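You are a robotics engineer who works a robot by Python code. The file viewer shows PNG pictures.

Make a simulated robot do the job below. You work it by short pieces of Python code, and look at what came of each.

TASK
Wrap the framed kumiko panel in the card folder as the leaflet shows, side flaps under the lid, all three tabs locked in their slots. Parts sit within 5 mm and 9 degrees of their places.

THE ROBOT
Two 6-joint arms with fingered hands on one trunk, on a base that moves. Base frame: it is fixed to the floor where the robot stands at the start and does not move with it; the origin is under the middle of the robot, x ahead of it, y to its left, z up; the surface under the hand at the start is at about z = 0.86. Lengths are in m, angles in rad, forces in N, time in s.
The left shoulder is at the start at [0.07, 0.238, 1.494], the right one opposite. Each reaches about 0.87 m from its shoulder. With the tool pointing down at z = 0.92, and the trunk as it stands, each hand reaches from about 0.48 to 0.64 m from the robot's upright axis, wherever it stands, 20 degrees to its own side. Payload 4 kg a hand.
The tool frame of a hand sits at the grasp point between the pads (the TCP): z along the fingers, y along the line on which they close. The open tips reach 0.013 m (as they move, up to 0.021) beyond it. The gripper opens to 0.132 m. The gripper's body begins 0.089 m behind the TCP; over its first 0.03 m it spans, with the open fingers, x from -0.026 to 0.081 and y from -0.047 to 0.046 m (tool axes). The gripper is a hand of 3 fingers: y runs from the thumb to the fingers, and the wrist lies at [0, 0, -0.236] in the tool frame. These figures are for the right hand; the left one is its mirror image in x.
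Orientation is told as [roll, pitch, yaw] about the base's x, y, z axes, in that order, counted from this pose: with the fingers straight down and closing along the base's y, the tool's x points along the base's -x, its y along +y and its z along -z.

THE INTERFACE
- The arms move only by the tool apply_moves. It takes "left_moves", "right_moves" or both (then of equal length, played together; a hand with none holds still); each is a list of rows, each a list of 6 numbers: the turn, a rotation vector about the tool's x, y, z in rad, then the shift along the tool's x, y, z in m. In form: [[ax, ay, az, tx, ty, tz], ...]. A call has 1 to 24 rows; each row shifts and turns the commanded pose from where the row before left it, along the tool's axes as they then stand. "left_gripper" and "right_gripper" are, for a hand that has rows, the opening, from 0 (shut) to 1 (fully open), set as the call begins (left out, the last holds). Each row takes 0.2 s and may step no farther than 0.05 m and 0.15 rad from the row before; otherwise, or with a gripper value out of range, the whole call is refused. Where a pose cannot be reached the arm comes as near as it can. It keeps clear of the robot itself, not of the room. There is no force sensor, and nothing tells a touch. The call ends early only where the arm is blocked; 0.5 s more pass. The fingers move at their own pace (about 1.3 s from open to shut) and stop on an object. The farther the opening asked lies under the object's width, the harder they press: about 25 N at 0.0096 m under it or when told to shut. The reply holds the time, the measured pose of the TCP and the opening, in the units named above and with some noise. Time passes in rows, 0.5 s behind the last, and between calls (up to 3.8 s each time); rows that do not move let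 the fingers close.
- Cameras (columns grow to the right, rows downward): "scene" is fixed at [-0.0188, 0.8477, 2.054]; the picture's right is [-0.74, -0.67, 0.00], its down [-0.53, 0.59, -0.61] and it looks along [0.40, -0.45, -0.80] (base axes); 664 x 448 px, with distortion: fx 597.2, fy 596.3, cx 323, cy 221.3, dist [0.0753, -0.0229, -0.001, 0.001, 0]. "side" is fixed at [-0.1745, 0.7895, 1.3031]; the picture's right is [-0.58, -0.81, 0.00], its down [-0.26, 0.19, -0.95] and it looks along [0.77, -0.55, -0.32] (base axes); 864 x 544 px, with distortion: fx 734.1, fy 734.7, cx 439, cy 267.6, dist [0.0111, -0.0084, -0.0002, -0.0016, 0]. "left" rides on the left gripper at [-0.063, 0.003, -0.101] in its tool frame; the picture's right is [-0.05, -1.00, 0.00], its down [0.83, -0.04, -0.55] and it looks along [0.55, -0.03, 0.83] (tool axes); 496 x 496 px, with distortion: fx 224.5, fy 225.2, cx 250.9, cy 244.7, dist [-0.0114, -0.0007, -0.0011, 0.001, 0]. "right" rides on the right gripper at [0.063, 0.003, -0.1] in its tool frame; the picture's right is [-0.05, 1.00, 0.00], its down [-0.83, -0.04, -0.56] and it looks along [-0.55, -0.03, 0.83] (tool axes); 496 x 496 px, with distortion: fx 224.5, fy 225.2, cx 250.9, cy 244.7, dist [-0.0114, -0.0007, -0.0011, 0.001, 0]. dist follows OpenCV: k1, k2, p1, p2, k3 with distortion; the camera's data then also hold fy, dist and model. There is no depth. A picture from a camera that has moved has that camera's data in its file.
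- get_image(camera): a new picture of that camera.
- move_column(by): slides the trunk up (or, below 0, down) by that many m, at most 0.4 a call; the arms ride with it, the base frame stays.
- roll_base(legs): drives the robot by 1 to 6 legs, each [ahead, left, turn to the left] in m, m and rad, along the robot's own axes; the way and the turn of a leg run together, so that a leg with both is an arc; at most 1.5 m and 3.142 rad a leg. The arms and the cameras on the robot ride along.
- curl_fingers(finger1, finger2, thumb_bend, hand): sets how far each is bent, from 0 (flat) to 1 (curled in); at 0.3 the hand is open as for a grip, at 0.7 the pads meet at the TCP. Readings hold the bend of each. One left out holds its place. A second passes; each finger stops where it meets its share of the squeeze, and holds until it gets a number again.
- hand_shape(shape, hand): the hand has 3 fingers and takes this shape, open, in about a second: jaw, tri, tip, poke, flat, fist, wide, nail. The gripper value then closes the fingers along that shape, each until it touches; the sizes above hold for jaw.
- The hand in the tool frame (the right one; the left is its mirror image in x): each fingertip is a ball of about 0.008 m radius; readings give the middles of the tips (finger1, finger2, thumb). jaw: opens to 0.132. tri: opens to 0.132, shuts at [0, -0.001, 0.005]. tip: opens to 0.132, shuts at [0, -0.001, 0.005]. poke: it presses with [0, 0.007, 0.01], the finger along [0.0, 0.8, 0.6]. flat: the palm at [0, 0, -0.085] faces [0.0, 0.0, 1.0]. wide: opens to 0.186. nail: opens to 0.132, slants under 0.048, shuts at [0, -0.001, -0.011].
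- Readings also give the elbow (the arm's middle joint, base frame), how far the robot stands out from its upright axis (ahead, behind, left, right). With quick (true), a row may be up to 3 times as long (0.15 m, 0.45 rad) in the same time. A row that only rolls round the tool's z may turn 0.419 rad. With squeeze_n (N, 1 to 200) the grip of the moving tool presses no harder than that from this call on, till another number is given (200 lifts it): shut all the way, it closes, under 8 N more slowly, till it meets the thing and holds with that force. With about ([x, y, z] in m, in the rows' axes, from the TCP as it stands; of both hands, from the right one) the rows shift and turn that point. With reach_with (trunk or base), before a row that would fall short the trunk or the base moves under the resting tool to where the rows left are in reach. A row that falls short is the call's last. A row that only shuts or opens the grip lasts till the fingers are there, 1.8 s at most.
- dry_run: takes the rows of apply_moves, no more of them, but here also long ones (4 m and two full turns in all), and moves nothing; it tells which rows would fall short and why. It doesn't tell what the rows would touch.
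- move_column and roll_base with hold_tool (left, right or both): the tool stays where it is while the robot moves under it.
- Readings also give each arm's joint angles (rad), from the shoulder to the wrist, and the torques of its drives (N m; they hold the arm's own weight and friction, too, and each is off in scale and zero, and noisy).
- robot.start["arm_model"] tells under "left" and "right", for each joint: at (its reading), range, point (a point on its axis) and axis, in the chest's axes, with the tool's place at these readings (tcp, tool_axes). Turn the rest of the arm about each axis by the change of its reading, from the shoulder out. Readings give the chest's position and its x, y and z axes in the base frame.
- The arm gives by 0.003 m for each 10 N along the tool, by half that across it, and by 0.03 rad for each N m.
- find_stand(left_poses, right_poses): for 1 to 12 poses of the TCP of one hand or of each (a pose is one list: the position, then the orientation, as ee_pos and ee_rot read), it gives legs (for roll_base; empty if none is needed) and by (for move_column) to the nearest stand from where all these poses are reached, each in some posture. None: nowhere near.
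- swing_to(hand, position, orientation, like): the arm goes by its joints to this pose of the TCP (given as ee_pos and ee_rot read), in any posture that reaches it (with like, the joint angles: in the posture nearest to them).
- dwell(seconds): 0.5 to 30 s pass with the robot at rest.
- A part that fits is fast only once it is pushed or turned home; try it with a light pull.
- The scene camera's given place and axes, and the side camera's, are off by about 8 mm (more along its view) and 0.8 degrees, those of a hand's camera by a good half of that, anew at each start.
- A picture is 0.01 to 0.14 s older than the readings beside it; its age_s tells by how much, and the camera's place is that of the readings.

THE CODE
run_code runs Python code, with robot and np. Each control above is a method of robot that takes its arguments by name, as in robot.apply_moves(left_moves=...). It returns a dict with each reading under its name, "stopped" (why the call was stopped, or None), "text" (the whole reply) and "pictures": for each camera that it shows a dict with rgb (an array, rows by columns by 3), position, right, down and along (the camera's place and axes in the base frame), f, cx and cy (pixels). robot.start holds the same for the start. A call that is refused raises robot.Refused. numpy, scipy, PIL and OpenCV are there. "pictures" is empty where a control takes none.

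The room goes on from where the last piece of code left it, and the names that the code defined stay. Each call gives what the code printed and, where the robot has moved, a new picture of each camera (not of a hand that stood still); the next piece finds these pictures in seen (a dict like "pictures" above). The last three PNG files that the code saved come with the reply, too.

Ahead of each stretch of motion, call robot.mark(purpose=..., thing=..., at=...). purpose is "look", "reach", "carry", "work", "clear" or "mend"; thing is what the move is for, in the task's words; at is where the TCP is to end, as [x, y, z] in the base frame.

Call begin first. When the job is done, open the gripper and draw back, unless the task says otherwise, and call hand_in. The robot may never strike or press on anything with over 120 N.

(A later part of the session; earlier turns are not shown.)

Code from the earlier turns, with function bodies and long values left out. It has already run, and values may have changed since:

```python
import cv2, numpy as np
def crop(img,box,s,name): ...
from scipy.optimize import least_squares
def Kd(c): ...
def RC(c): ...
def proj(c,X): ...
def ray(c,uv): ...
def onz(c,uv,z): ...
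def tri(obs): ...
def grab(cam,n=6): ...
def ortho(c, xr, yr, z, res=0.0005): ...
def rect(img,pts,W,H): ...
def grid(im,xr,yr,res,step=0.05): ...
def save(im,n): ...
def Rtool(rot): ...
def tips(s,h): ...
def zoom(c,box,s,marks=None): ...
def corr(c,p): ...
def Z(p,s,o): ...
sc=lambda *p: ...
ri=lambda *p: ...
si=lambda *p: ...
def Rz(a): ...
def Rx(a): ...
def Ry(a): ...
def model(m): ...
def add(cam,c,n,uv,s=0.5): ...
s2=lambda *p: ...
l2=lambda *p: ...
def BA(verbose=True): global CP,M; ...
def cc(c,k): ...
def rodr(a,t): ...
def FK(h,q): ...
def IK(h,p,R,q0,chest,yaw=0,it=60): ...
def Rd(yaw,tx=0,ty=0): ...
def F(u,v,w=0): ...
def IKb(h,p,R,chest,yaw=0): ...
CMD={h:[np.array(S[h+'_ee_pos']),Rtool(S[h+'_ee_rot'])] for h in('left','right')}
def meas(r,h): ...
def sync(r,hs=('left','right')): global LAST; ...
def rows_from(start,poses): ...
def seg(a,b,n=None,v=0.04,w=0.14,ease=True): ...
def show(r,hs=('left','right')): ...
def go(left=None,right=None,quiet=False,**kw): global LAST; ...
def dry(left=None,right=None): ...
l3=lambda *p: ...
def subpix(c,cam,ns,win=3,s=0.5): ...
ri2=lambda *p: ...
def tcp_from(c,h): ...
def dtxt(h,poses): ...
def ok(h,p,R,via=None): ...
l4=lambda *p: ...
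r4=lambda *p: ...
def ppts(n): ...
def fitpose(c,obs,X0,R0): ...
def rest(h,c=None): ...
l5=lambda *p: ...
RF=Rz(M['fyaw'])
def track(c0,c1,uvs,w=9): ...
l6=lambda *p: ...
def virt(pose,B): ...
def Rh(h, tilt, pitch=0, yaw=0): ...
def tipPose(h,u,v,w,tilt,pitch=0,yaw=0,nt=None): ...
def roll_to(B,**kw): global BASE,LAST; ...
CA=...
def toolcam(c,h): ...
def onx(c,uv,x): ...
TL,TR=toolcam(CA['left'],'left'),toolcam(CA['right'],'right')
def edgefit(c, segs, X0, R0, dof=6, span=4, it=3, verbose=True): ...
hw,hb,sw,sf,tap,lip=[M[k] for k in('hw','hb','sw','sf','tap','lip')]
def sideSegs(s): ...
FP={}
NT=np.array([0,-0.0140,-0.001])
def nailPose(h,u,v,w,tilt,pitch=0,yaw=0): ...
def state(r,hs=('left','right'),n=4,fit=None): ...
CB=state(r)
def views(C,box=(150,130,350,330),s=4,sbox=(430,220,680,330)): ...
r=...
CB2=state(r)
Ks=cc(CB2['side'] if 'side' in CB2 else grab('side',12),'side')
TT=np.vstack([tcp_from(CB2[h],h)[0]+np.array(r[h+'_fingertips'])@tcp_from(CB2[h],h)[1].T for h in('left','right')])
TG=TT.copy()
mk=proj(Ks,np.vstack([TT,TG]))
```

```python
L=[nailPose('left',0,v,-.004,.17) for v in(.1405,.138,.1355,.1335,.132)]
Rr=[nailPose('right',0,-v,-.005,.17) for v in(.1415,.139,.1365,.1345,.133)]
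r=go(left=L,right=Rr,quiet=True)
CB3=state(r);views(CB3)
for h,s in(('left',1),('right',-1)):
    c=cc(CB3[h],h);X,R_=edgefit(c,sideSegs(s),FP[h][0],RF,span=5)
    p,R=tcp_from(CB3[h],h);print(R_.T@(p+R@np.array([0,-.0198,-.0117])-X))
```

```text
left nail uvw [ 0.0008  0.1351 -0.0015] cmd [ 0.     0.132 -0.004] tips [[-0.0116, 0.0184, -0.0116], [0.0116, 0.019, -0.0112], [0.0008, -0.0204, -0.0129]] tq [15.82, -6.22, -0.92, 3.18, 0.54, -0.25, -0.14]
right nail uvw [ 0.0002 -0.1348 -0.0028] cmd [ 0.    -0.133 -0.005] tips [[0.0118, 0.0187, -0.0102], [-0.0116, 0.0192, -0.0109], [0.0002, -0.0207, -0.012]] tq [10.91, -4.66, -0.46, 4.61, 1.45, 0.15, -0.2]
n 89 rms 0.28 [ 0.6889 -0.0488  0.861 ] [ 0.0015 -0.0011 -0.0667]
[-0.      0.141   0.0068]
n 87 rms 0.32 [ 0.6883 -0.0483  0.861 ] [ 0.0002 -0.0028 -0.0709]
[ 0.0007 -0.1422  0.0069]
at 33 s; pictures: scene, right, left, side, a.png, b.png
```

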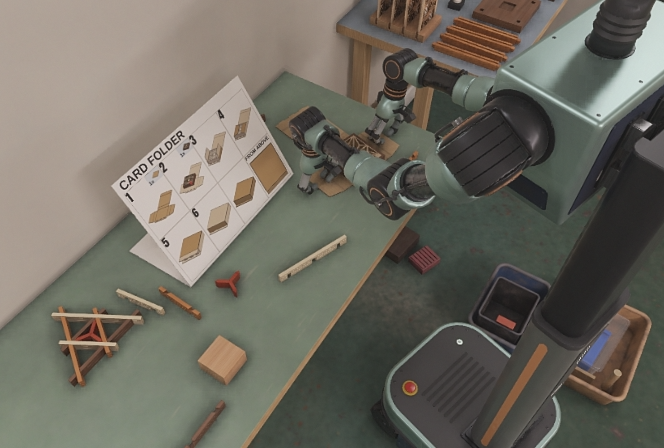

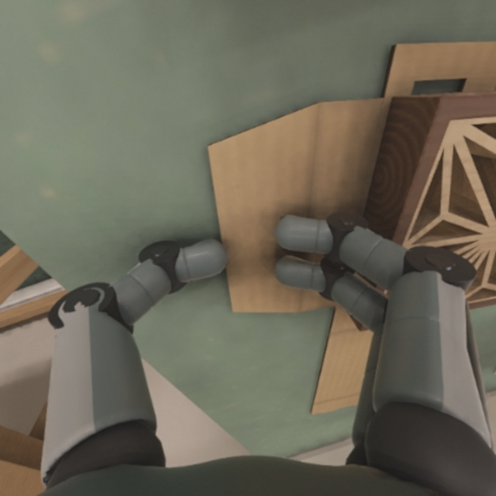

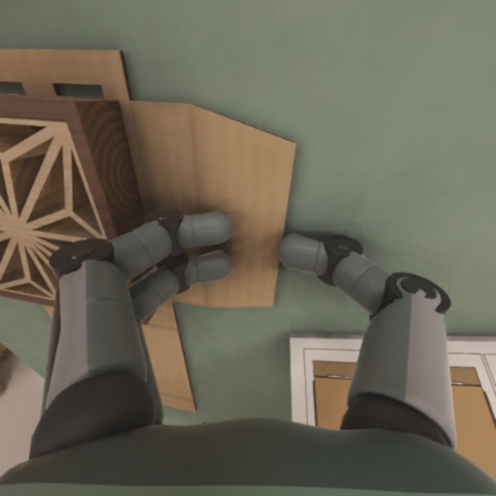

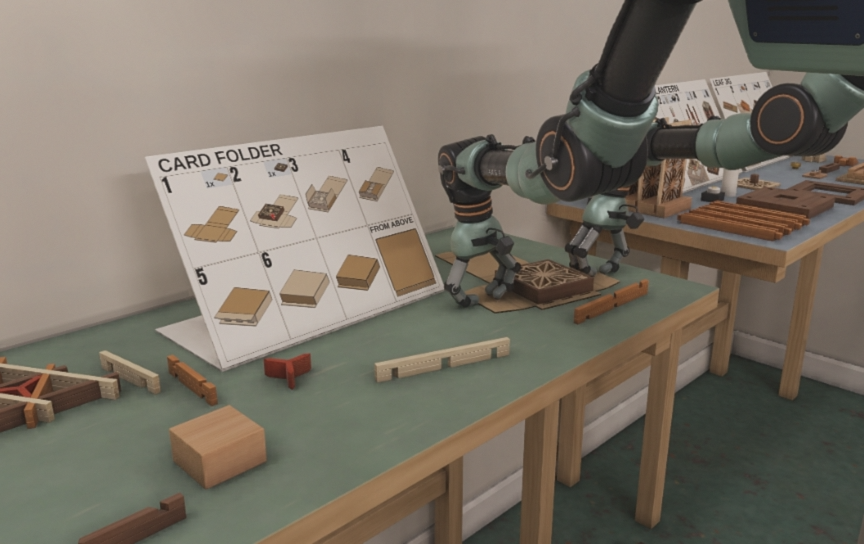

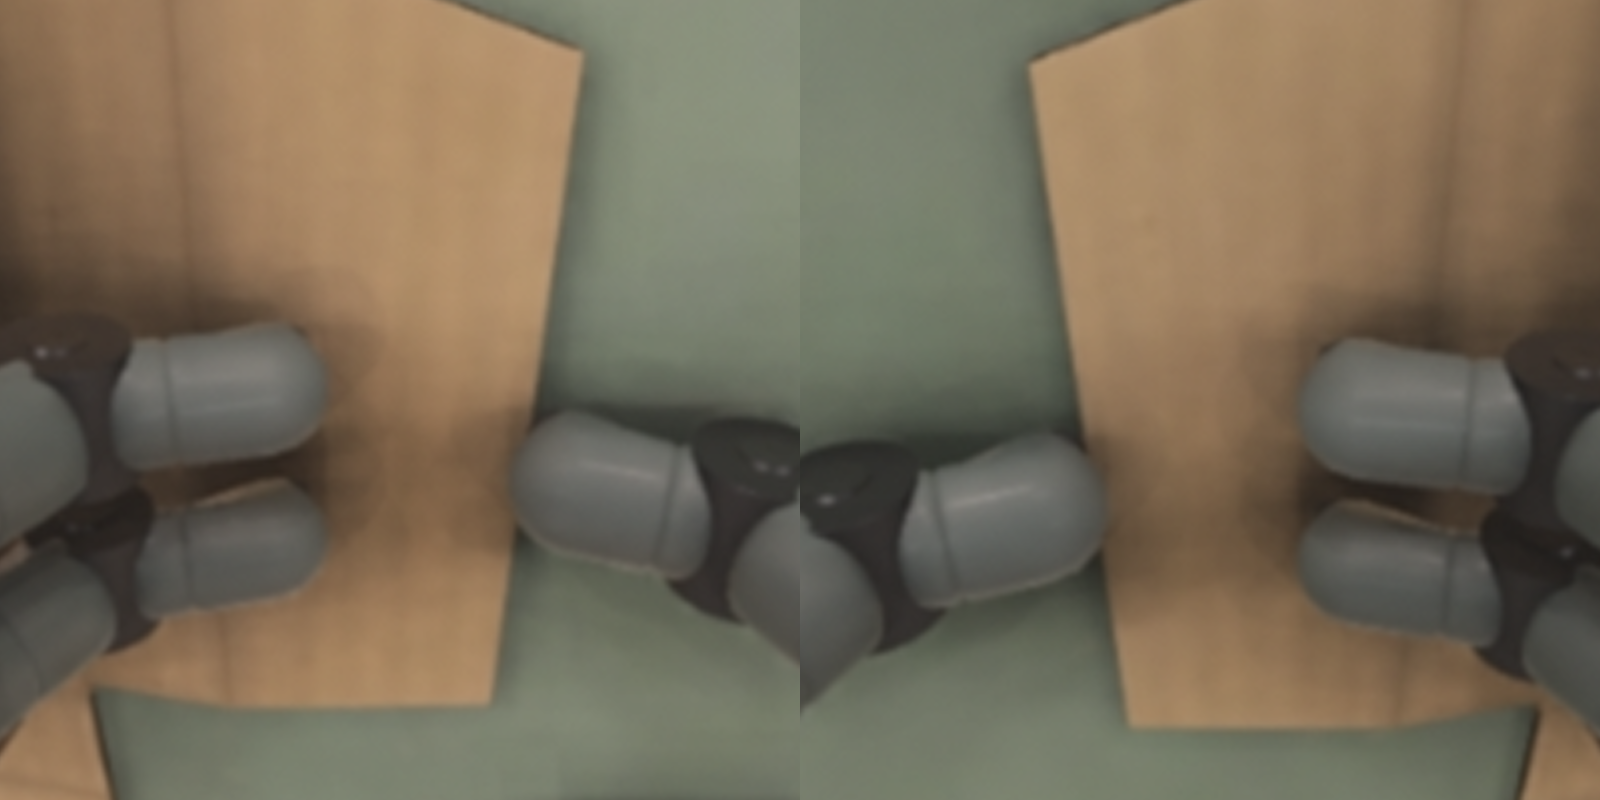

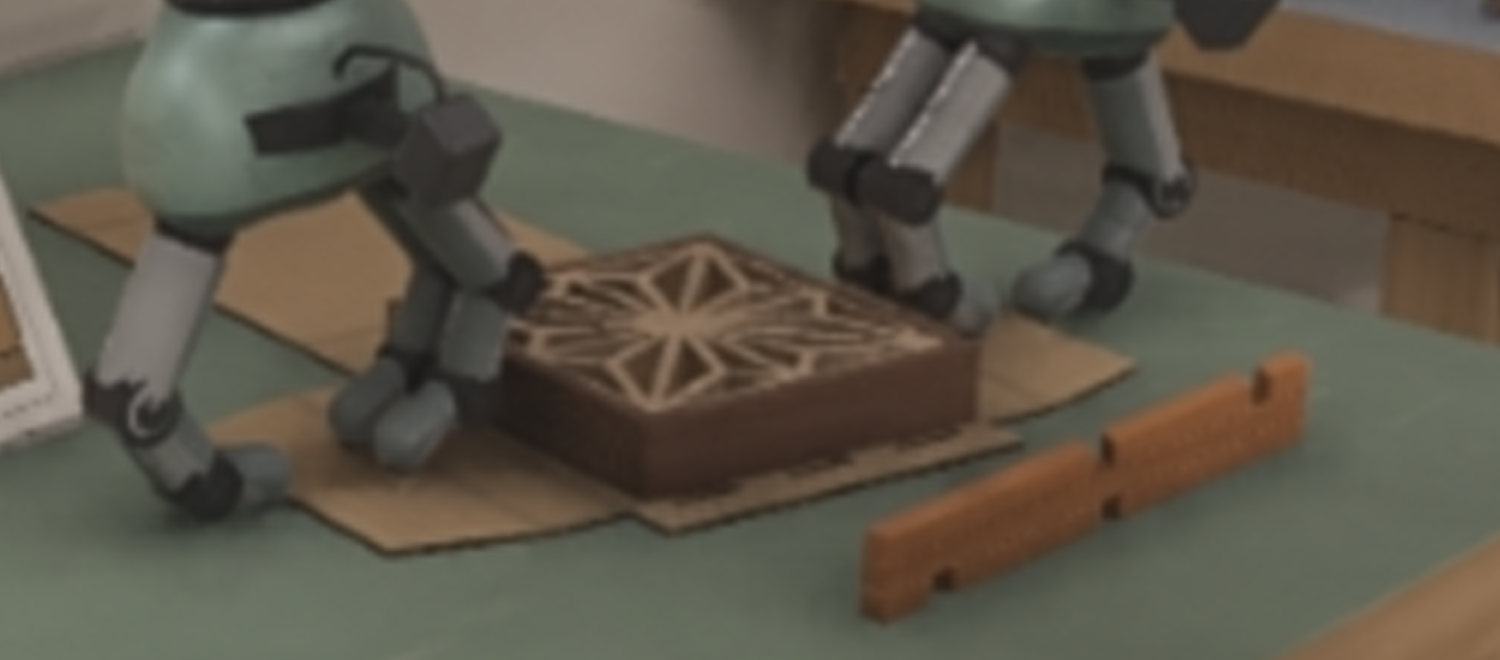

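```python
V2=hw+sw
def arc(a,rad,w0): return V2+rad*np.cos(a),w0+rad*np.sin(a)
angs=np.radians([-1,3,8,14,20,26])
L=[nailPose('left',0,*arc(a,.0405,-.001),.17) for a in angs]
Rr=[nailPose('right',0,-arc(a,.0415,-.002)[0],arc(a,.0415,-.002)[1],.17) for a in angs]
r=go(left=L,right=Rr,quiet=True)
CB4=state(r);views(CB4)
```

```text
left nail uvw [0.0002 0.1305 0.0174] cmd [-0.      0.1275  0.0168] tips [[-0.0116, 0.0184, -0.0116], [0.0116, 0.019, -0.0112], [0.0002, -0.0197, -0.0113]] tq [15.98, -9.29, -1.09, 3.32, 1.15, -0.1, -0.14]
right nail uvw [ 0.0002 -0.1299  0.0196] cmd [-0.     -0.1284  0.0162] tips [[0.0118, 0.0187, -0.0102], [-0.0116, 0.0192, -0.0109], [0.0002, -0.0188, -0.0138]] tq [11.11, -6.1, -0.5, 4.69, 2.35, -0.25, -0.23]
at 36 s; pictures: scene, right, left, side, a.png, b.png
```

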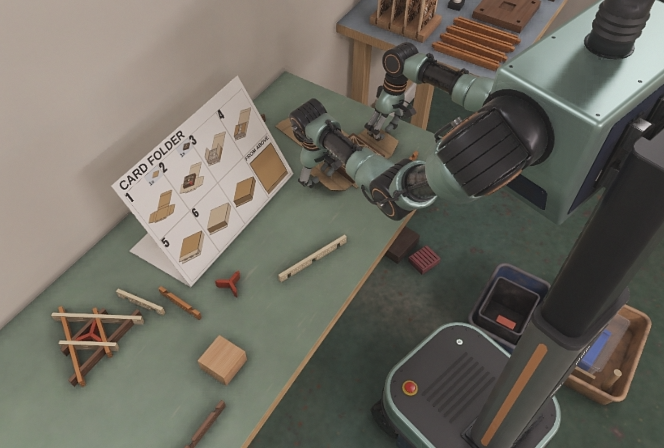

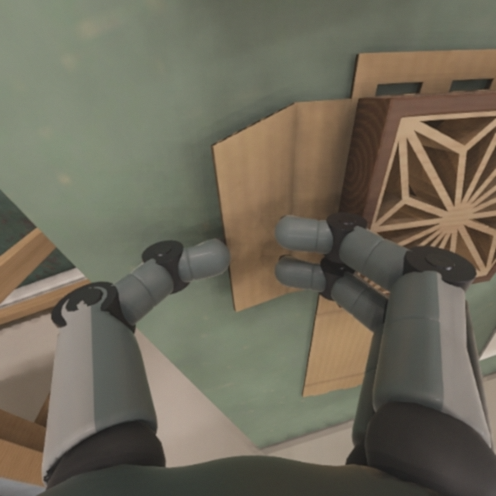

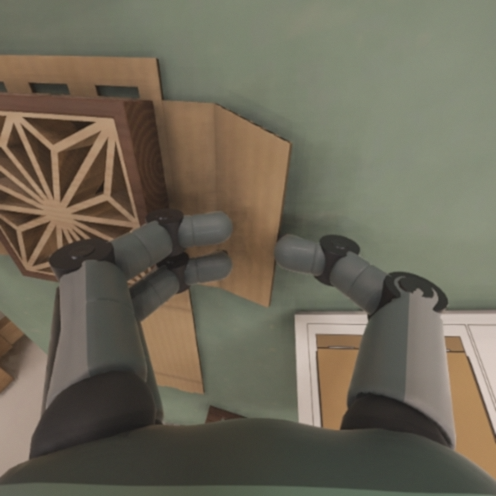

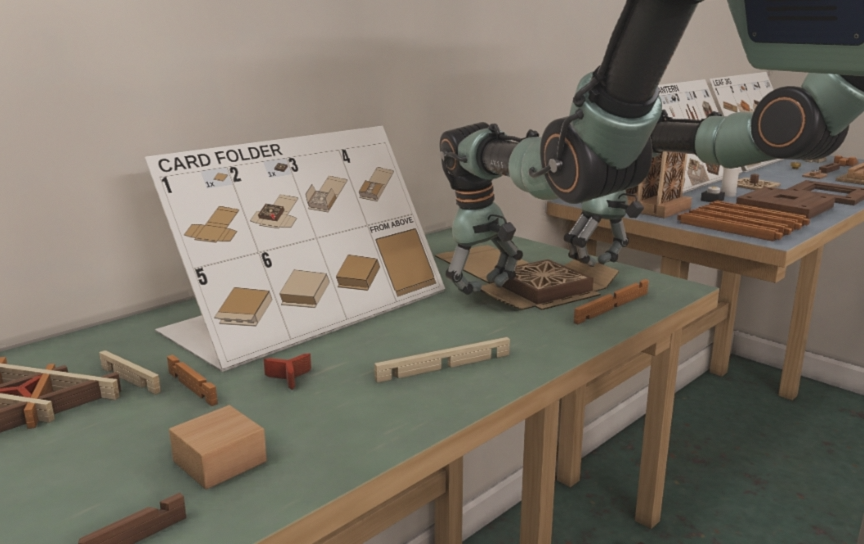

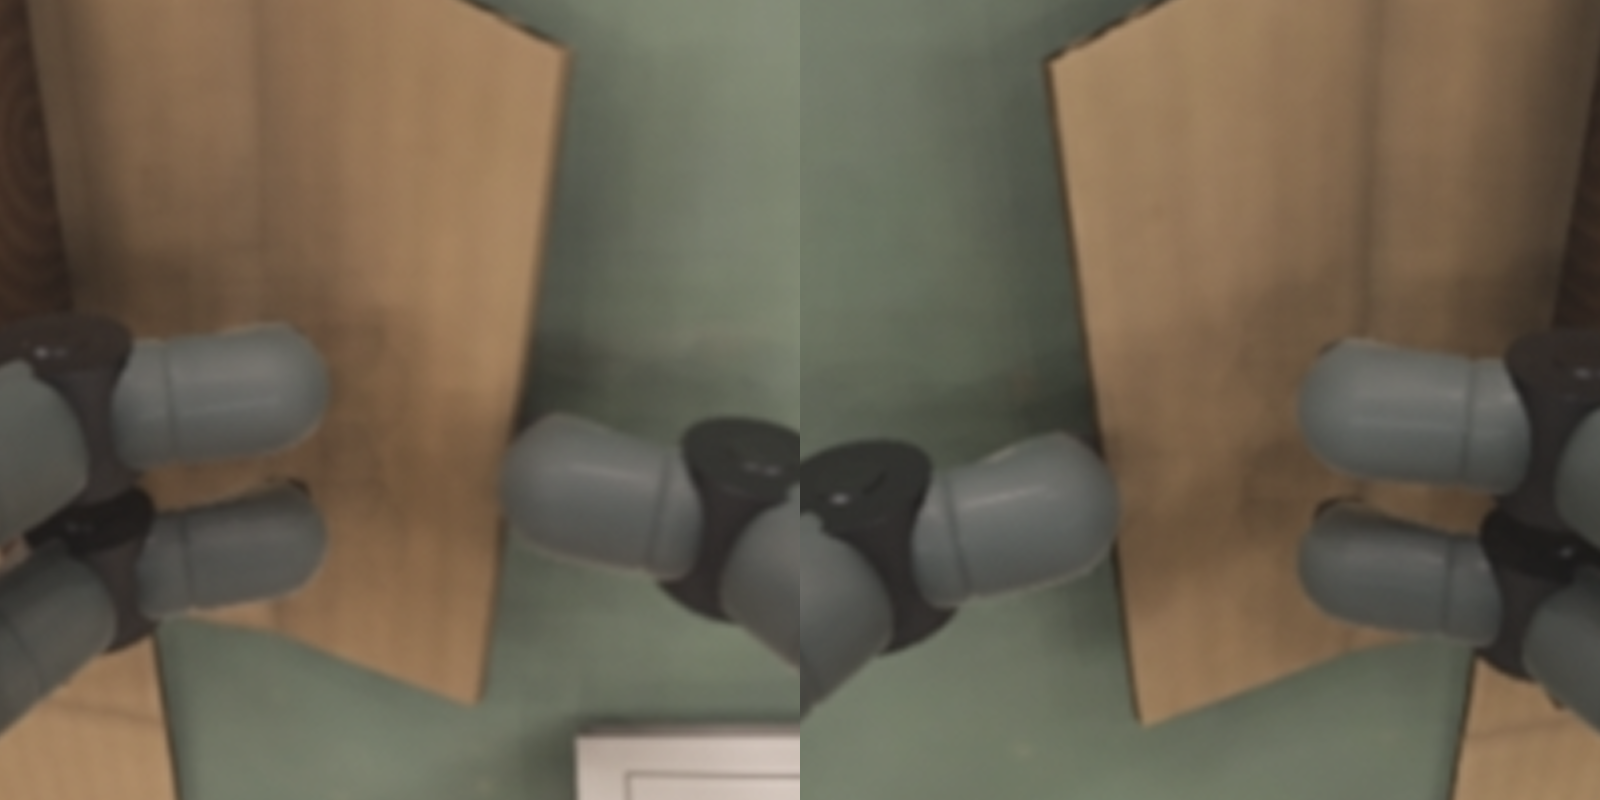

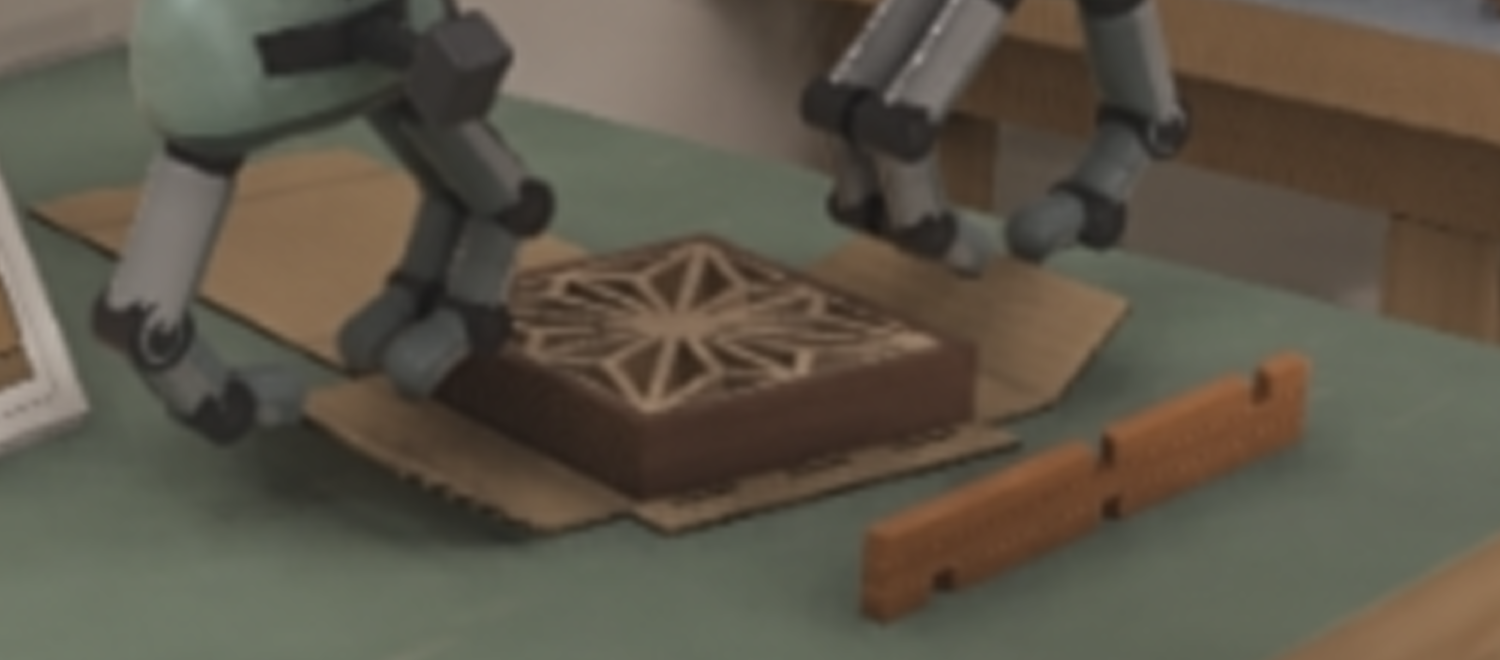

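```python
angs=np.radians([33,41,49,56])
def both(f): return dict(left=f('left',1),right=f('right',-1))
def ap(h,s,a,rad,tl=.17):
    v,w=arc(a,rad+(0 if s>0 else .0008),-.001 if s>0 else -.002);return nailPose(h,0,s*v,w,tl)
r=go(**both(lambda h,s:[ap(h,s,a,.041) for a in angs]+[ap(h,s,np.radians(a),rad) for a,rad in((55,.045),(51,.050))]),quiet=True)
CB5=state(r);views(CB5,box=(120,60,380,320),s=3)
```

```text
left nail uvw [0.     0.1232 0.0386] cmd [-0.      0.1226  0.0379] tips [[-0.0116, 0.0184, -0.0116], [0.0116, 0.019, -0.0112], [-0.0006, -0.0195, -0.0121]] tq [17.14, -3.7, -0.97, 4.05, 0.09, -0.13, -0.14]
right nail uvw [ 0.0007 -0.1228  0.0408] cmd [-0.     -0.1231  0.0375] tips [[0.0118, 0.0187, -0.0102], [-0.0116, 0.0192, -0.0109], [-0.0004, -0.0191, -0.0126]] tq [12.41, -2.64, -0.51, 5.68, 0.49, -0.11, -0.13]
at 38 s; pictures: scene, right, left, side, a.png, b.png
```

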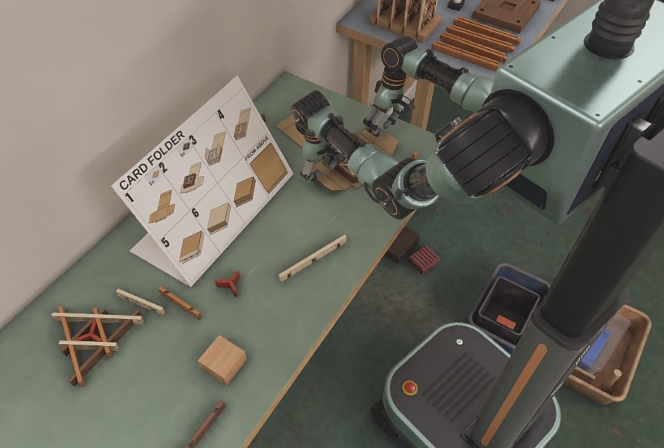

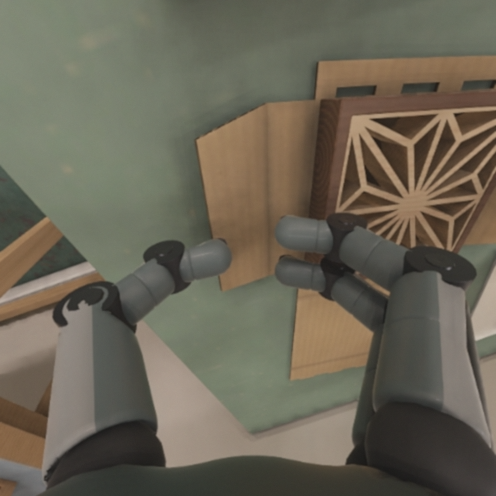

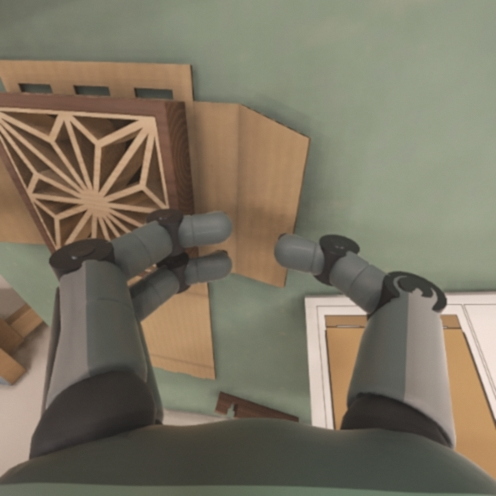

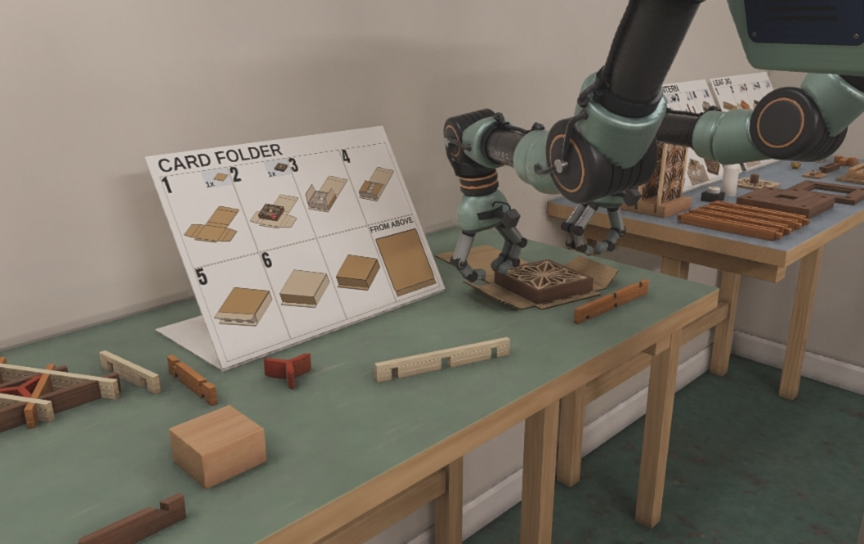

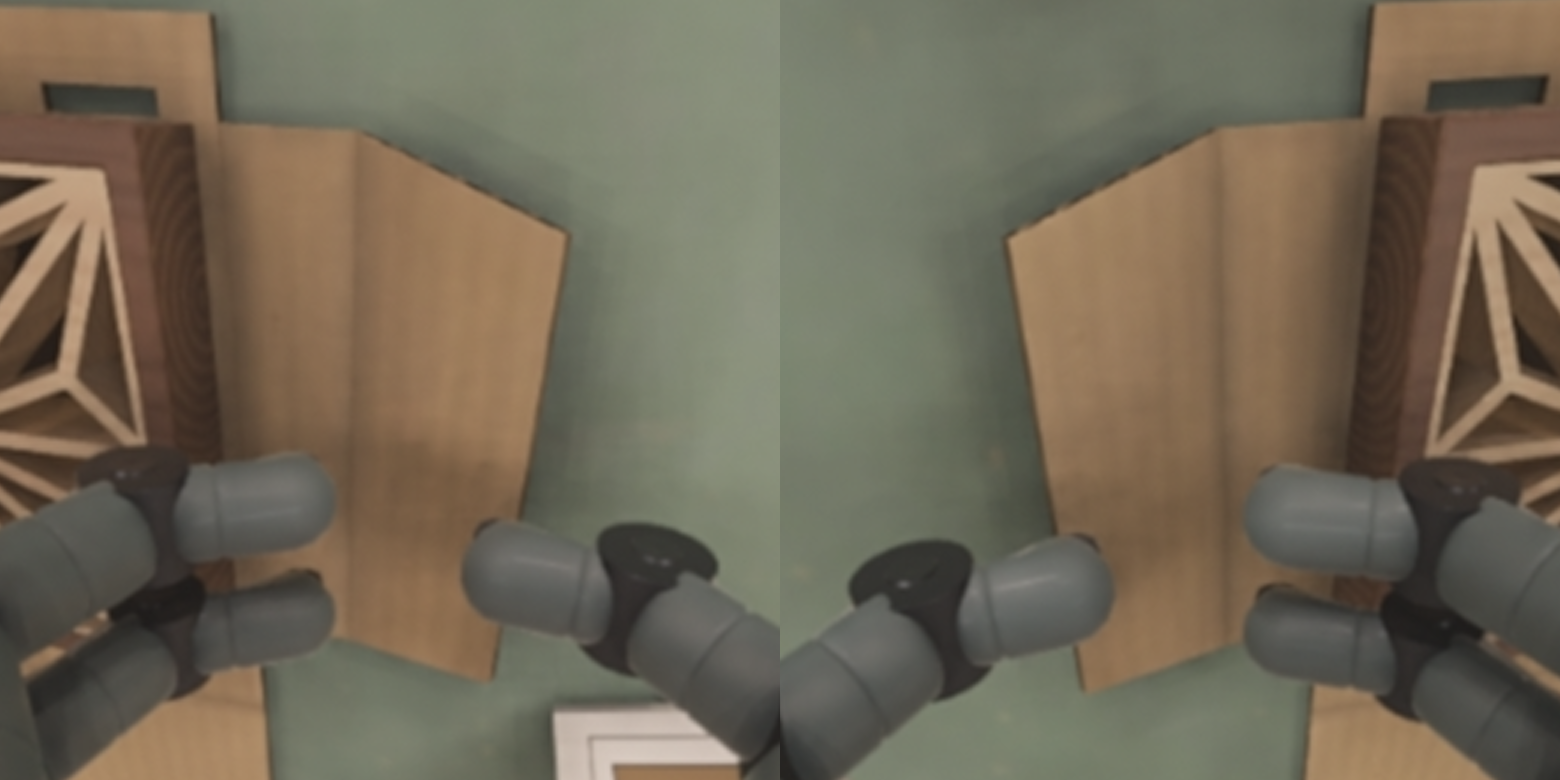

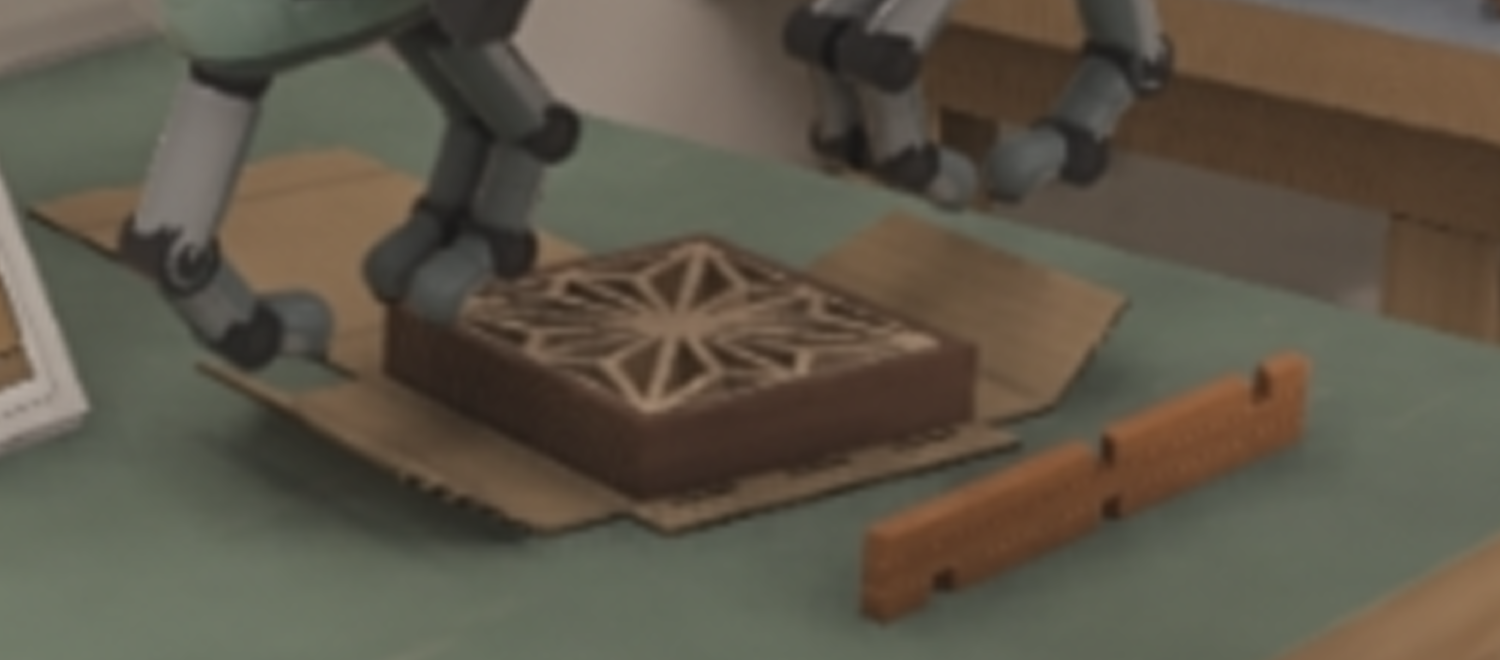

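```python
def sidePt(s,u,d,a1,a2,off=0.0):
    # point on side flap: d along top flap (d<0: on wall), off toward outer face
    P1=np.array([hw,.002]);e1=np.array([np.cos(a1),np.sin(a1)]);P2=P1+sw*e1;e2=np.array([np.cos(a1+a2),np.sin(a1+a2)])
    e=e2 if d>=0 else e1;q=P2+d*e+off*np.array([e[1],-e[0]])
    return np.array([u,s*q[0],q[1]])
def fitside(C,h,obs,x0_=(0,.5),fix1=None):
    s=1 if h=='left' else -1;c=cc(C[h],h)
    f=lambda x:np.concatenate([proj(c,FP[h][0]+RF@sidePt(s,u,d,x[0] if fix1 is None else fix1,x[1]))-uv for u,d,uv in obs])
    o=least_squares(f,x0_);print(h,np.degrees(o.x).round(1),o.fun.round(1));return o.x
fitside(CB4,'left',[(-tap,sf,Z((566,51),4,(150,130))),(tap,sf,Z((475,705),4,(150,130)))],fix1=0)
fitside(CB5,'left',[(-tap,sf,Z((566,234),3,(120,60))),(tap,sf,Z((489,681),3,(120,60)))],fix1=0)
fitside(CB4,'right',[(-tap,sf,Z((252,63),4,(150,130))),(tap,sf,Z((343,724),4,(150,130)))],fix1=0)
fitside(CB5,'right',[(-tap,sf,Z((229,240),3,(120,60))),(tap,sf,Z((307,692),3,(120,60)))],fix1=0)
save(zoom(grab('side',8),(440,250,640,330),7),'a.png')
```

```text
left [ 0.  29.4] [0.1 0.4 0.8 0.8]
left [ 0.  29.1] [-0.8 -1.8 -0.2 -0.8]
right [ 0.  31.8] [-2.7  1.4 -0.9  4.6]
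right [ 0.  33.4] [-1.1  0.1 -0.3  2.1]
at 38 s; pictures: a.png
```

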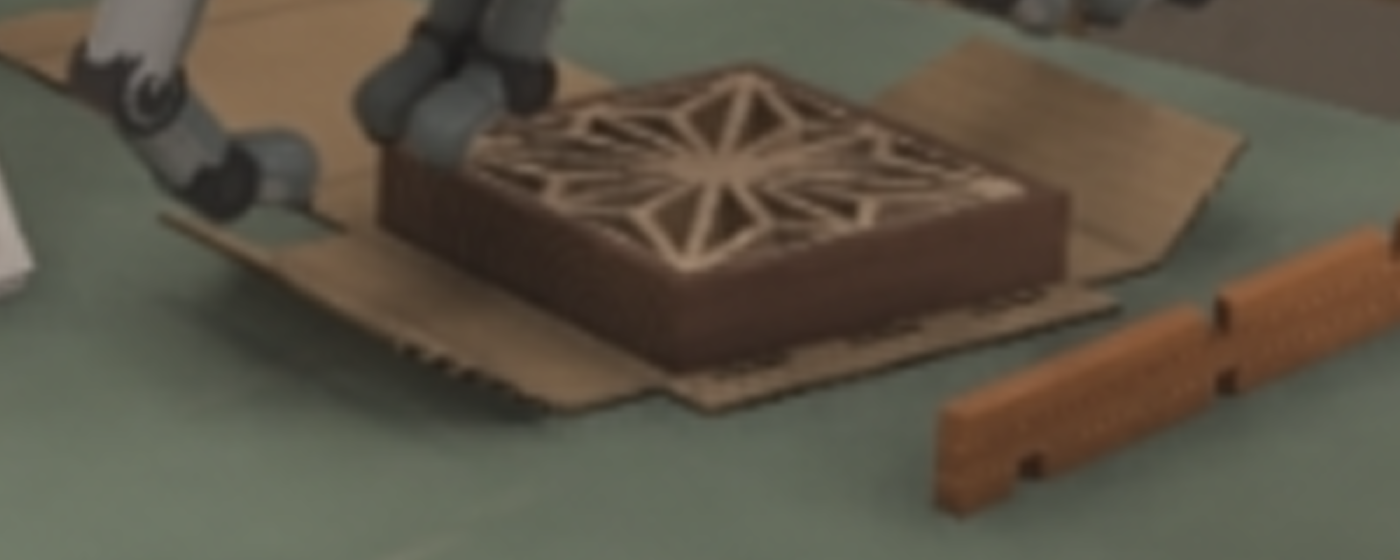

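```python
BT=np.array([0,-0.030,-0.0112]);ZB={'left':-.001,'right':-.002}
def ballPose(h,u,v,w,tilt,pitch=0,yaw=0,bt=None):
    R=Rh(h,tilt,pitch,yaw);s=1 if h=='left' else -1
    return (FP[h][0]+RF@np.array([u,s*v,w+ZB[h]])-R@(BT if bt is None else bt),R)
CIRC=[((0,0),.0085),((.005,.0095),.0008),((-.019,-.0063),.0095),((-.032,-.034),.011)]
def t2vw(yz,t): return np.array([-yz[0]*np.cos(t)-yz[1]*np.sin(t), yz[0]*np.sin(t)-yz[1]*np.cos(t)])
def ballFor(a1,a2,d,t,extra=0):
    q=sidePt(1,0,d,a1,a2,.002)[1:];ph=a1+a2;n=np.array([-np.sin(ph),np.cos(ph)])
    sup=max(t2vw(c,t)@n+r_ for c,r_ in CIRC[:3]);return q-n*(sup-extra)
rad=np.radians
steps=[(3,38,.037,.35),(12,43,.034,.36),(24,47,.033,.38),(37,48,.033,.42),(50,48,.033,.46),(63,48,.033,.5),(76,48,.033,.55),(88,48,.033,.6),(90,60,.033,.63),(90,73,.033,.66),(90,85,.033,.68),(90,94,.033,.7)]
UU={'left':-.028,'right':.028};PT={'left':.15,'right':0.}
def foldpath(h):
    u=UU[h];ps=[ballPose(h,u*.3,.142,.046,.22),ballPose(h,u*.7,.148,.034,.29),ballPose(h,u,.146,.019,.35),ballPose(h,u,.139,.0135,.35)]
    for i,(a1,a2,d,t) in enumerate(steps):
        v,w=ballFor(rad(a1),rad(a2),d,t);ps.append(ballPose(h,u,v,w,t,PT[h]*min(1,i/6)))
    return ps
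for a1,a2,d,t in steps: print(a1,a2,ballFor(rad(a1),rad(a2),d,t),'fingers',ballFor(rad(a1),rad(a2),d,t)+t2vw((.058,0),t))
PL,PR=foldpath('left'),foldpath('right')
dry(left=PL,right=PR)
```

```text
3 38 [0.1259 0.0198] fingers [0.0714 0.0397]
12 43 [0.1186 0.0296] fingers [0.0643 0.0501]
24 47 [0.1094 0.0411] fingers [0.0555 0.0626]
37 48 [0.099  0.0507] fingers [0.046  0.0744]
50 48 [0.0887 0.0578] fingers [0.0368 0.0835]
63 48 [0.0765 0.0624] fingers [0.0256 0.0902]
76 48 [0.0627 0.064 ] fingers [0.0133 0.0943]
88 48 [0.0495 0.0622] fingers [0.0016 0.0949]
90 60 [0.0405 0.0565] fingers [-0.0063  0.0907]
90 73 [0.0353 0.0514] fingers [-0.0105  0.0869]
90 85 [0.0318 0.0496] fingers [-0.0133  0.0861]
90 94 [0.0289 0.0477] fingers [-0.0154  0.0851]
every row is in reach
left fingertips at the last pose, as now bent (base frame): [[0.653, -0.055, 0.942], [0.676, -0.057, 0.938], [0.663, -0.026, 0.917]]
right fingertips at the last pose, as now bent (base frame): [[0.703, -0.041, 0.939], [0.727, -0.042, 0.939], [0.714, -0.071, 0.916]]
at 38 s; pictures: scene, side
```

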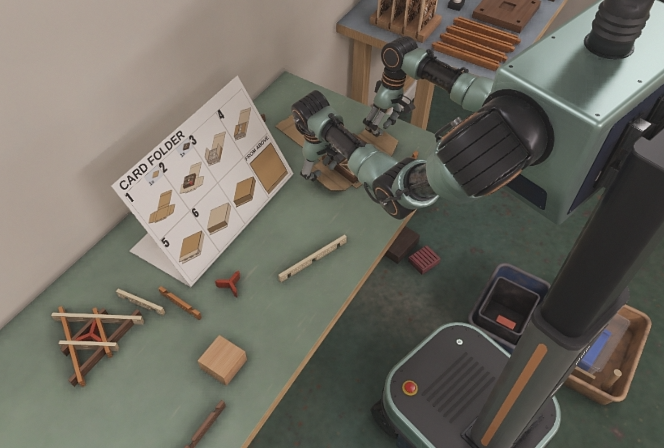

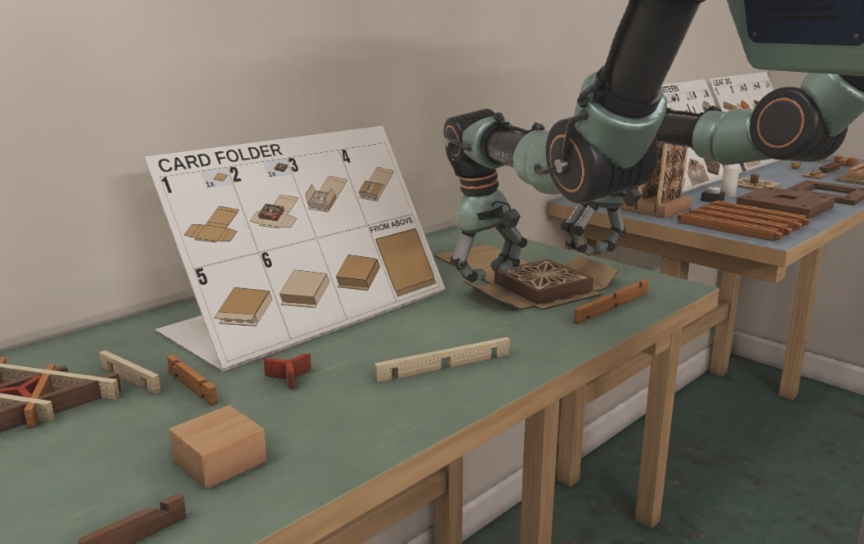

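```python
UU={'left':-.031,'right':.031};PT={'left':.1,'right':.1}
PL,PR=foldpath('left'),foldpath('right')
t=robot.dry_run(left_moves=rows_from(CMD['left'],PL),right_moves=rows_from(CMD['right'],PR))['text'];print(t)
if t.startswith('every'):
    robot.mark(purpose='work',thing='side flaps of the card folder',at=[float(x) for x in PL[-1][0]])
    r=go(left=PL[:9],right=PR[:9],left_gripper=.33,right_gripper=.33,quiet=True)
    NT=BT+[0,.005,.01]
    CB6=state(r);views(CB6,box=(120,60,380,320),s=3,sbox=(430,190,680,330))
```

```text
right hand would fall short: row 16 (row 16: the arm is stretched; short by 0.004 m and 0.017 rad; the last pose is in reach with the trunk moved by -0.15 m; with reach_with the robot looks for a place from which the rows are in reach)
left fingertips at the last pose, as now bent (base frame): [[0.648, -0.055, 0.941], [0.672, -0.056, 0.939], [0.66, -0.026, 0.917]]
right fingertips at the last pose, as now bent (base frame): [[0.71, -0.041, 0.94], [0.734, -0.042, 0.938], [0.718, -0.071, 0.916]]
at 38 s; pictures: scene, side
```

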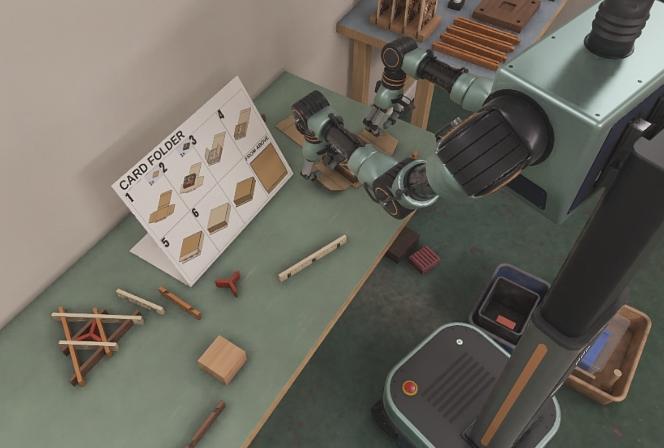

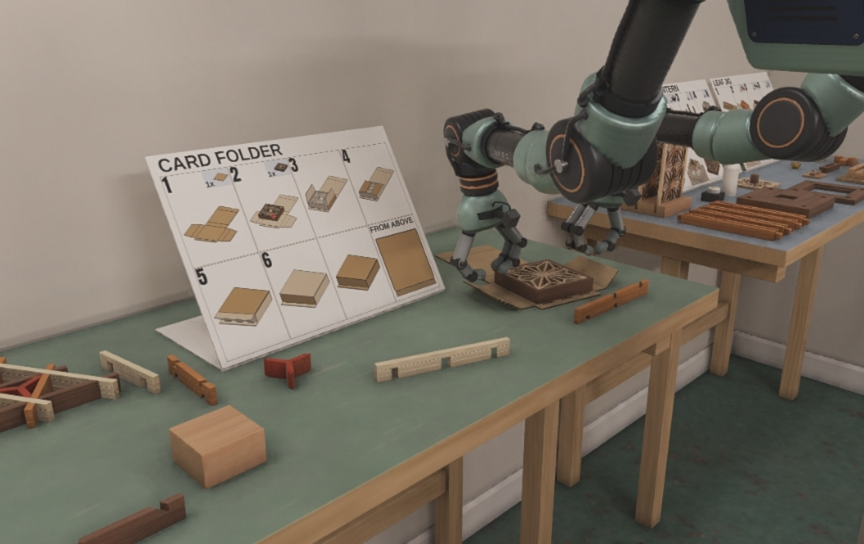

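```python
UU={'left':-.031,'right':.030}
for pl_ in (0,.05,.1):
    PT={'left':pl_,'right':0.}
    PL,PR=foldpath('left'),foldpath('right')
    t=robot.dry_run(left_moves=rows_from(CMD['left'],PL),right_moves=rows_from(CMD['right'],PR))['text'];print(pl_,t)
    if t.startswith('every'):break
if t.startswith('every'):
    robot.mark(purpose='work',thing='side flaps of the card folder',at=[float(x) for x in PL[-1][0]])
    r=go(left=PL[:9],right=PR[:9],left_gripper=.33,right_gripper=.33,quiet=True)
    NT=BT+[0,.005,.01]
    CB6=state(r);views(CB6,box=(120,60,380,320),s=3,sbox=(430,190,680,330))
```

```text
0 left hand would fall short: row 9, 10, 11, 12 (row 9: the arm would meet the robot's body; short by 0.008 m and 0.017 rad; the last pose is in reach with the trunk moved by 0.05 m; with reach_with the robot looks for a place from which the rows are in reach)
left fingertips at the last pose, as now bent (base frame): [[0.645, -0.055, 0.94], [0.669, -0.056, 0.94], [0.659, -0.026, 0.917]]
right fingertips at the last pose, as now bent (base frame): [[0.705, -0.041, 0.939], [0.729, -0.042, 0.939], [0.716, -0.071, 0.916]]
0.05 left hand would fall short: row 13 (row 13: the arm would meet the robot's body; short by 0.004 m and 0.017 rad; another posture of the arm reaches the last pose; with reach_with the robot looks for a place from which the rows are in reach)
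left fingertips at the last pose, as now bent (base frame): [[0.646, -0.055, 0.941], [0.67, -0.056, 0.94], [0.659, -0.026, 0.917]]
right fingertips at the last pose, as now bent (base frame): [[0.705, -0.041, 0.939], [0.729, -0.042, 0.939], [0.716, -0.071, 0.916]]
0.1 every row is in reach
left fingertips at the last pose, as now bent (base frame): [[0.648, -0.055, 0.941], [0.672, -0.056, 0.939], [0.66, -0.026, 0.917]]
right fingertips at the last pose, as now bent (base frame): [[0.705, -0.041, 0.939], [0.729, -0.042, 0.939], [0.716, -0.071, 0.916]]
left nail uvw [-0.0316  0.0798  0.0479] cmd [-0.0314  0.0798  0.05  ] tips [[-0.0119, 0.0296, -0.0107], [0.0116, 0.0295, -0.0108], [-0.0004, -0.0307, -0.0102]] tq [16.01, -4.22, -1.04, 4.1, 0.41, -0.16, -0.18]
right nail uvw [ 0.0311 -0.0805  0.0493] cmd [ 0.03   -0.0798  0.049 ] tips [[0.0119, 0.03, -0.0118], [-0.0119, 0.0294, -0.0105], [-0.0001, -0.0311, -0.0123]] tq [13.04, -2.56, -0.75, 5.66, 1.16, -0.12, -0.21]
at 40 s; pictures: scene, right, left, side, a.png, b.png
```

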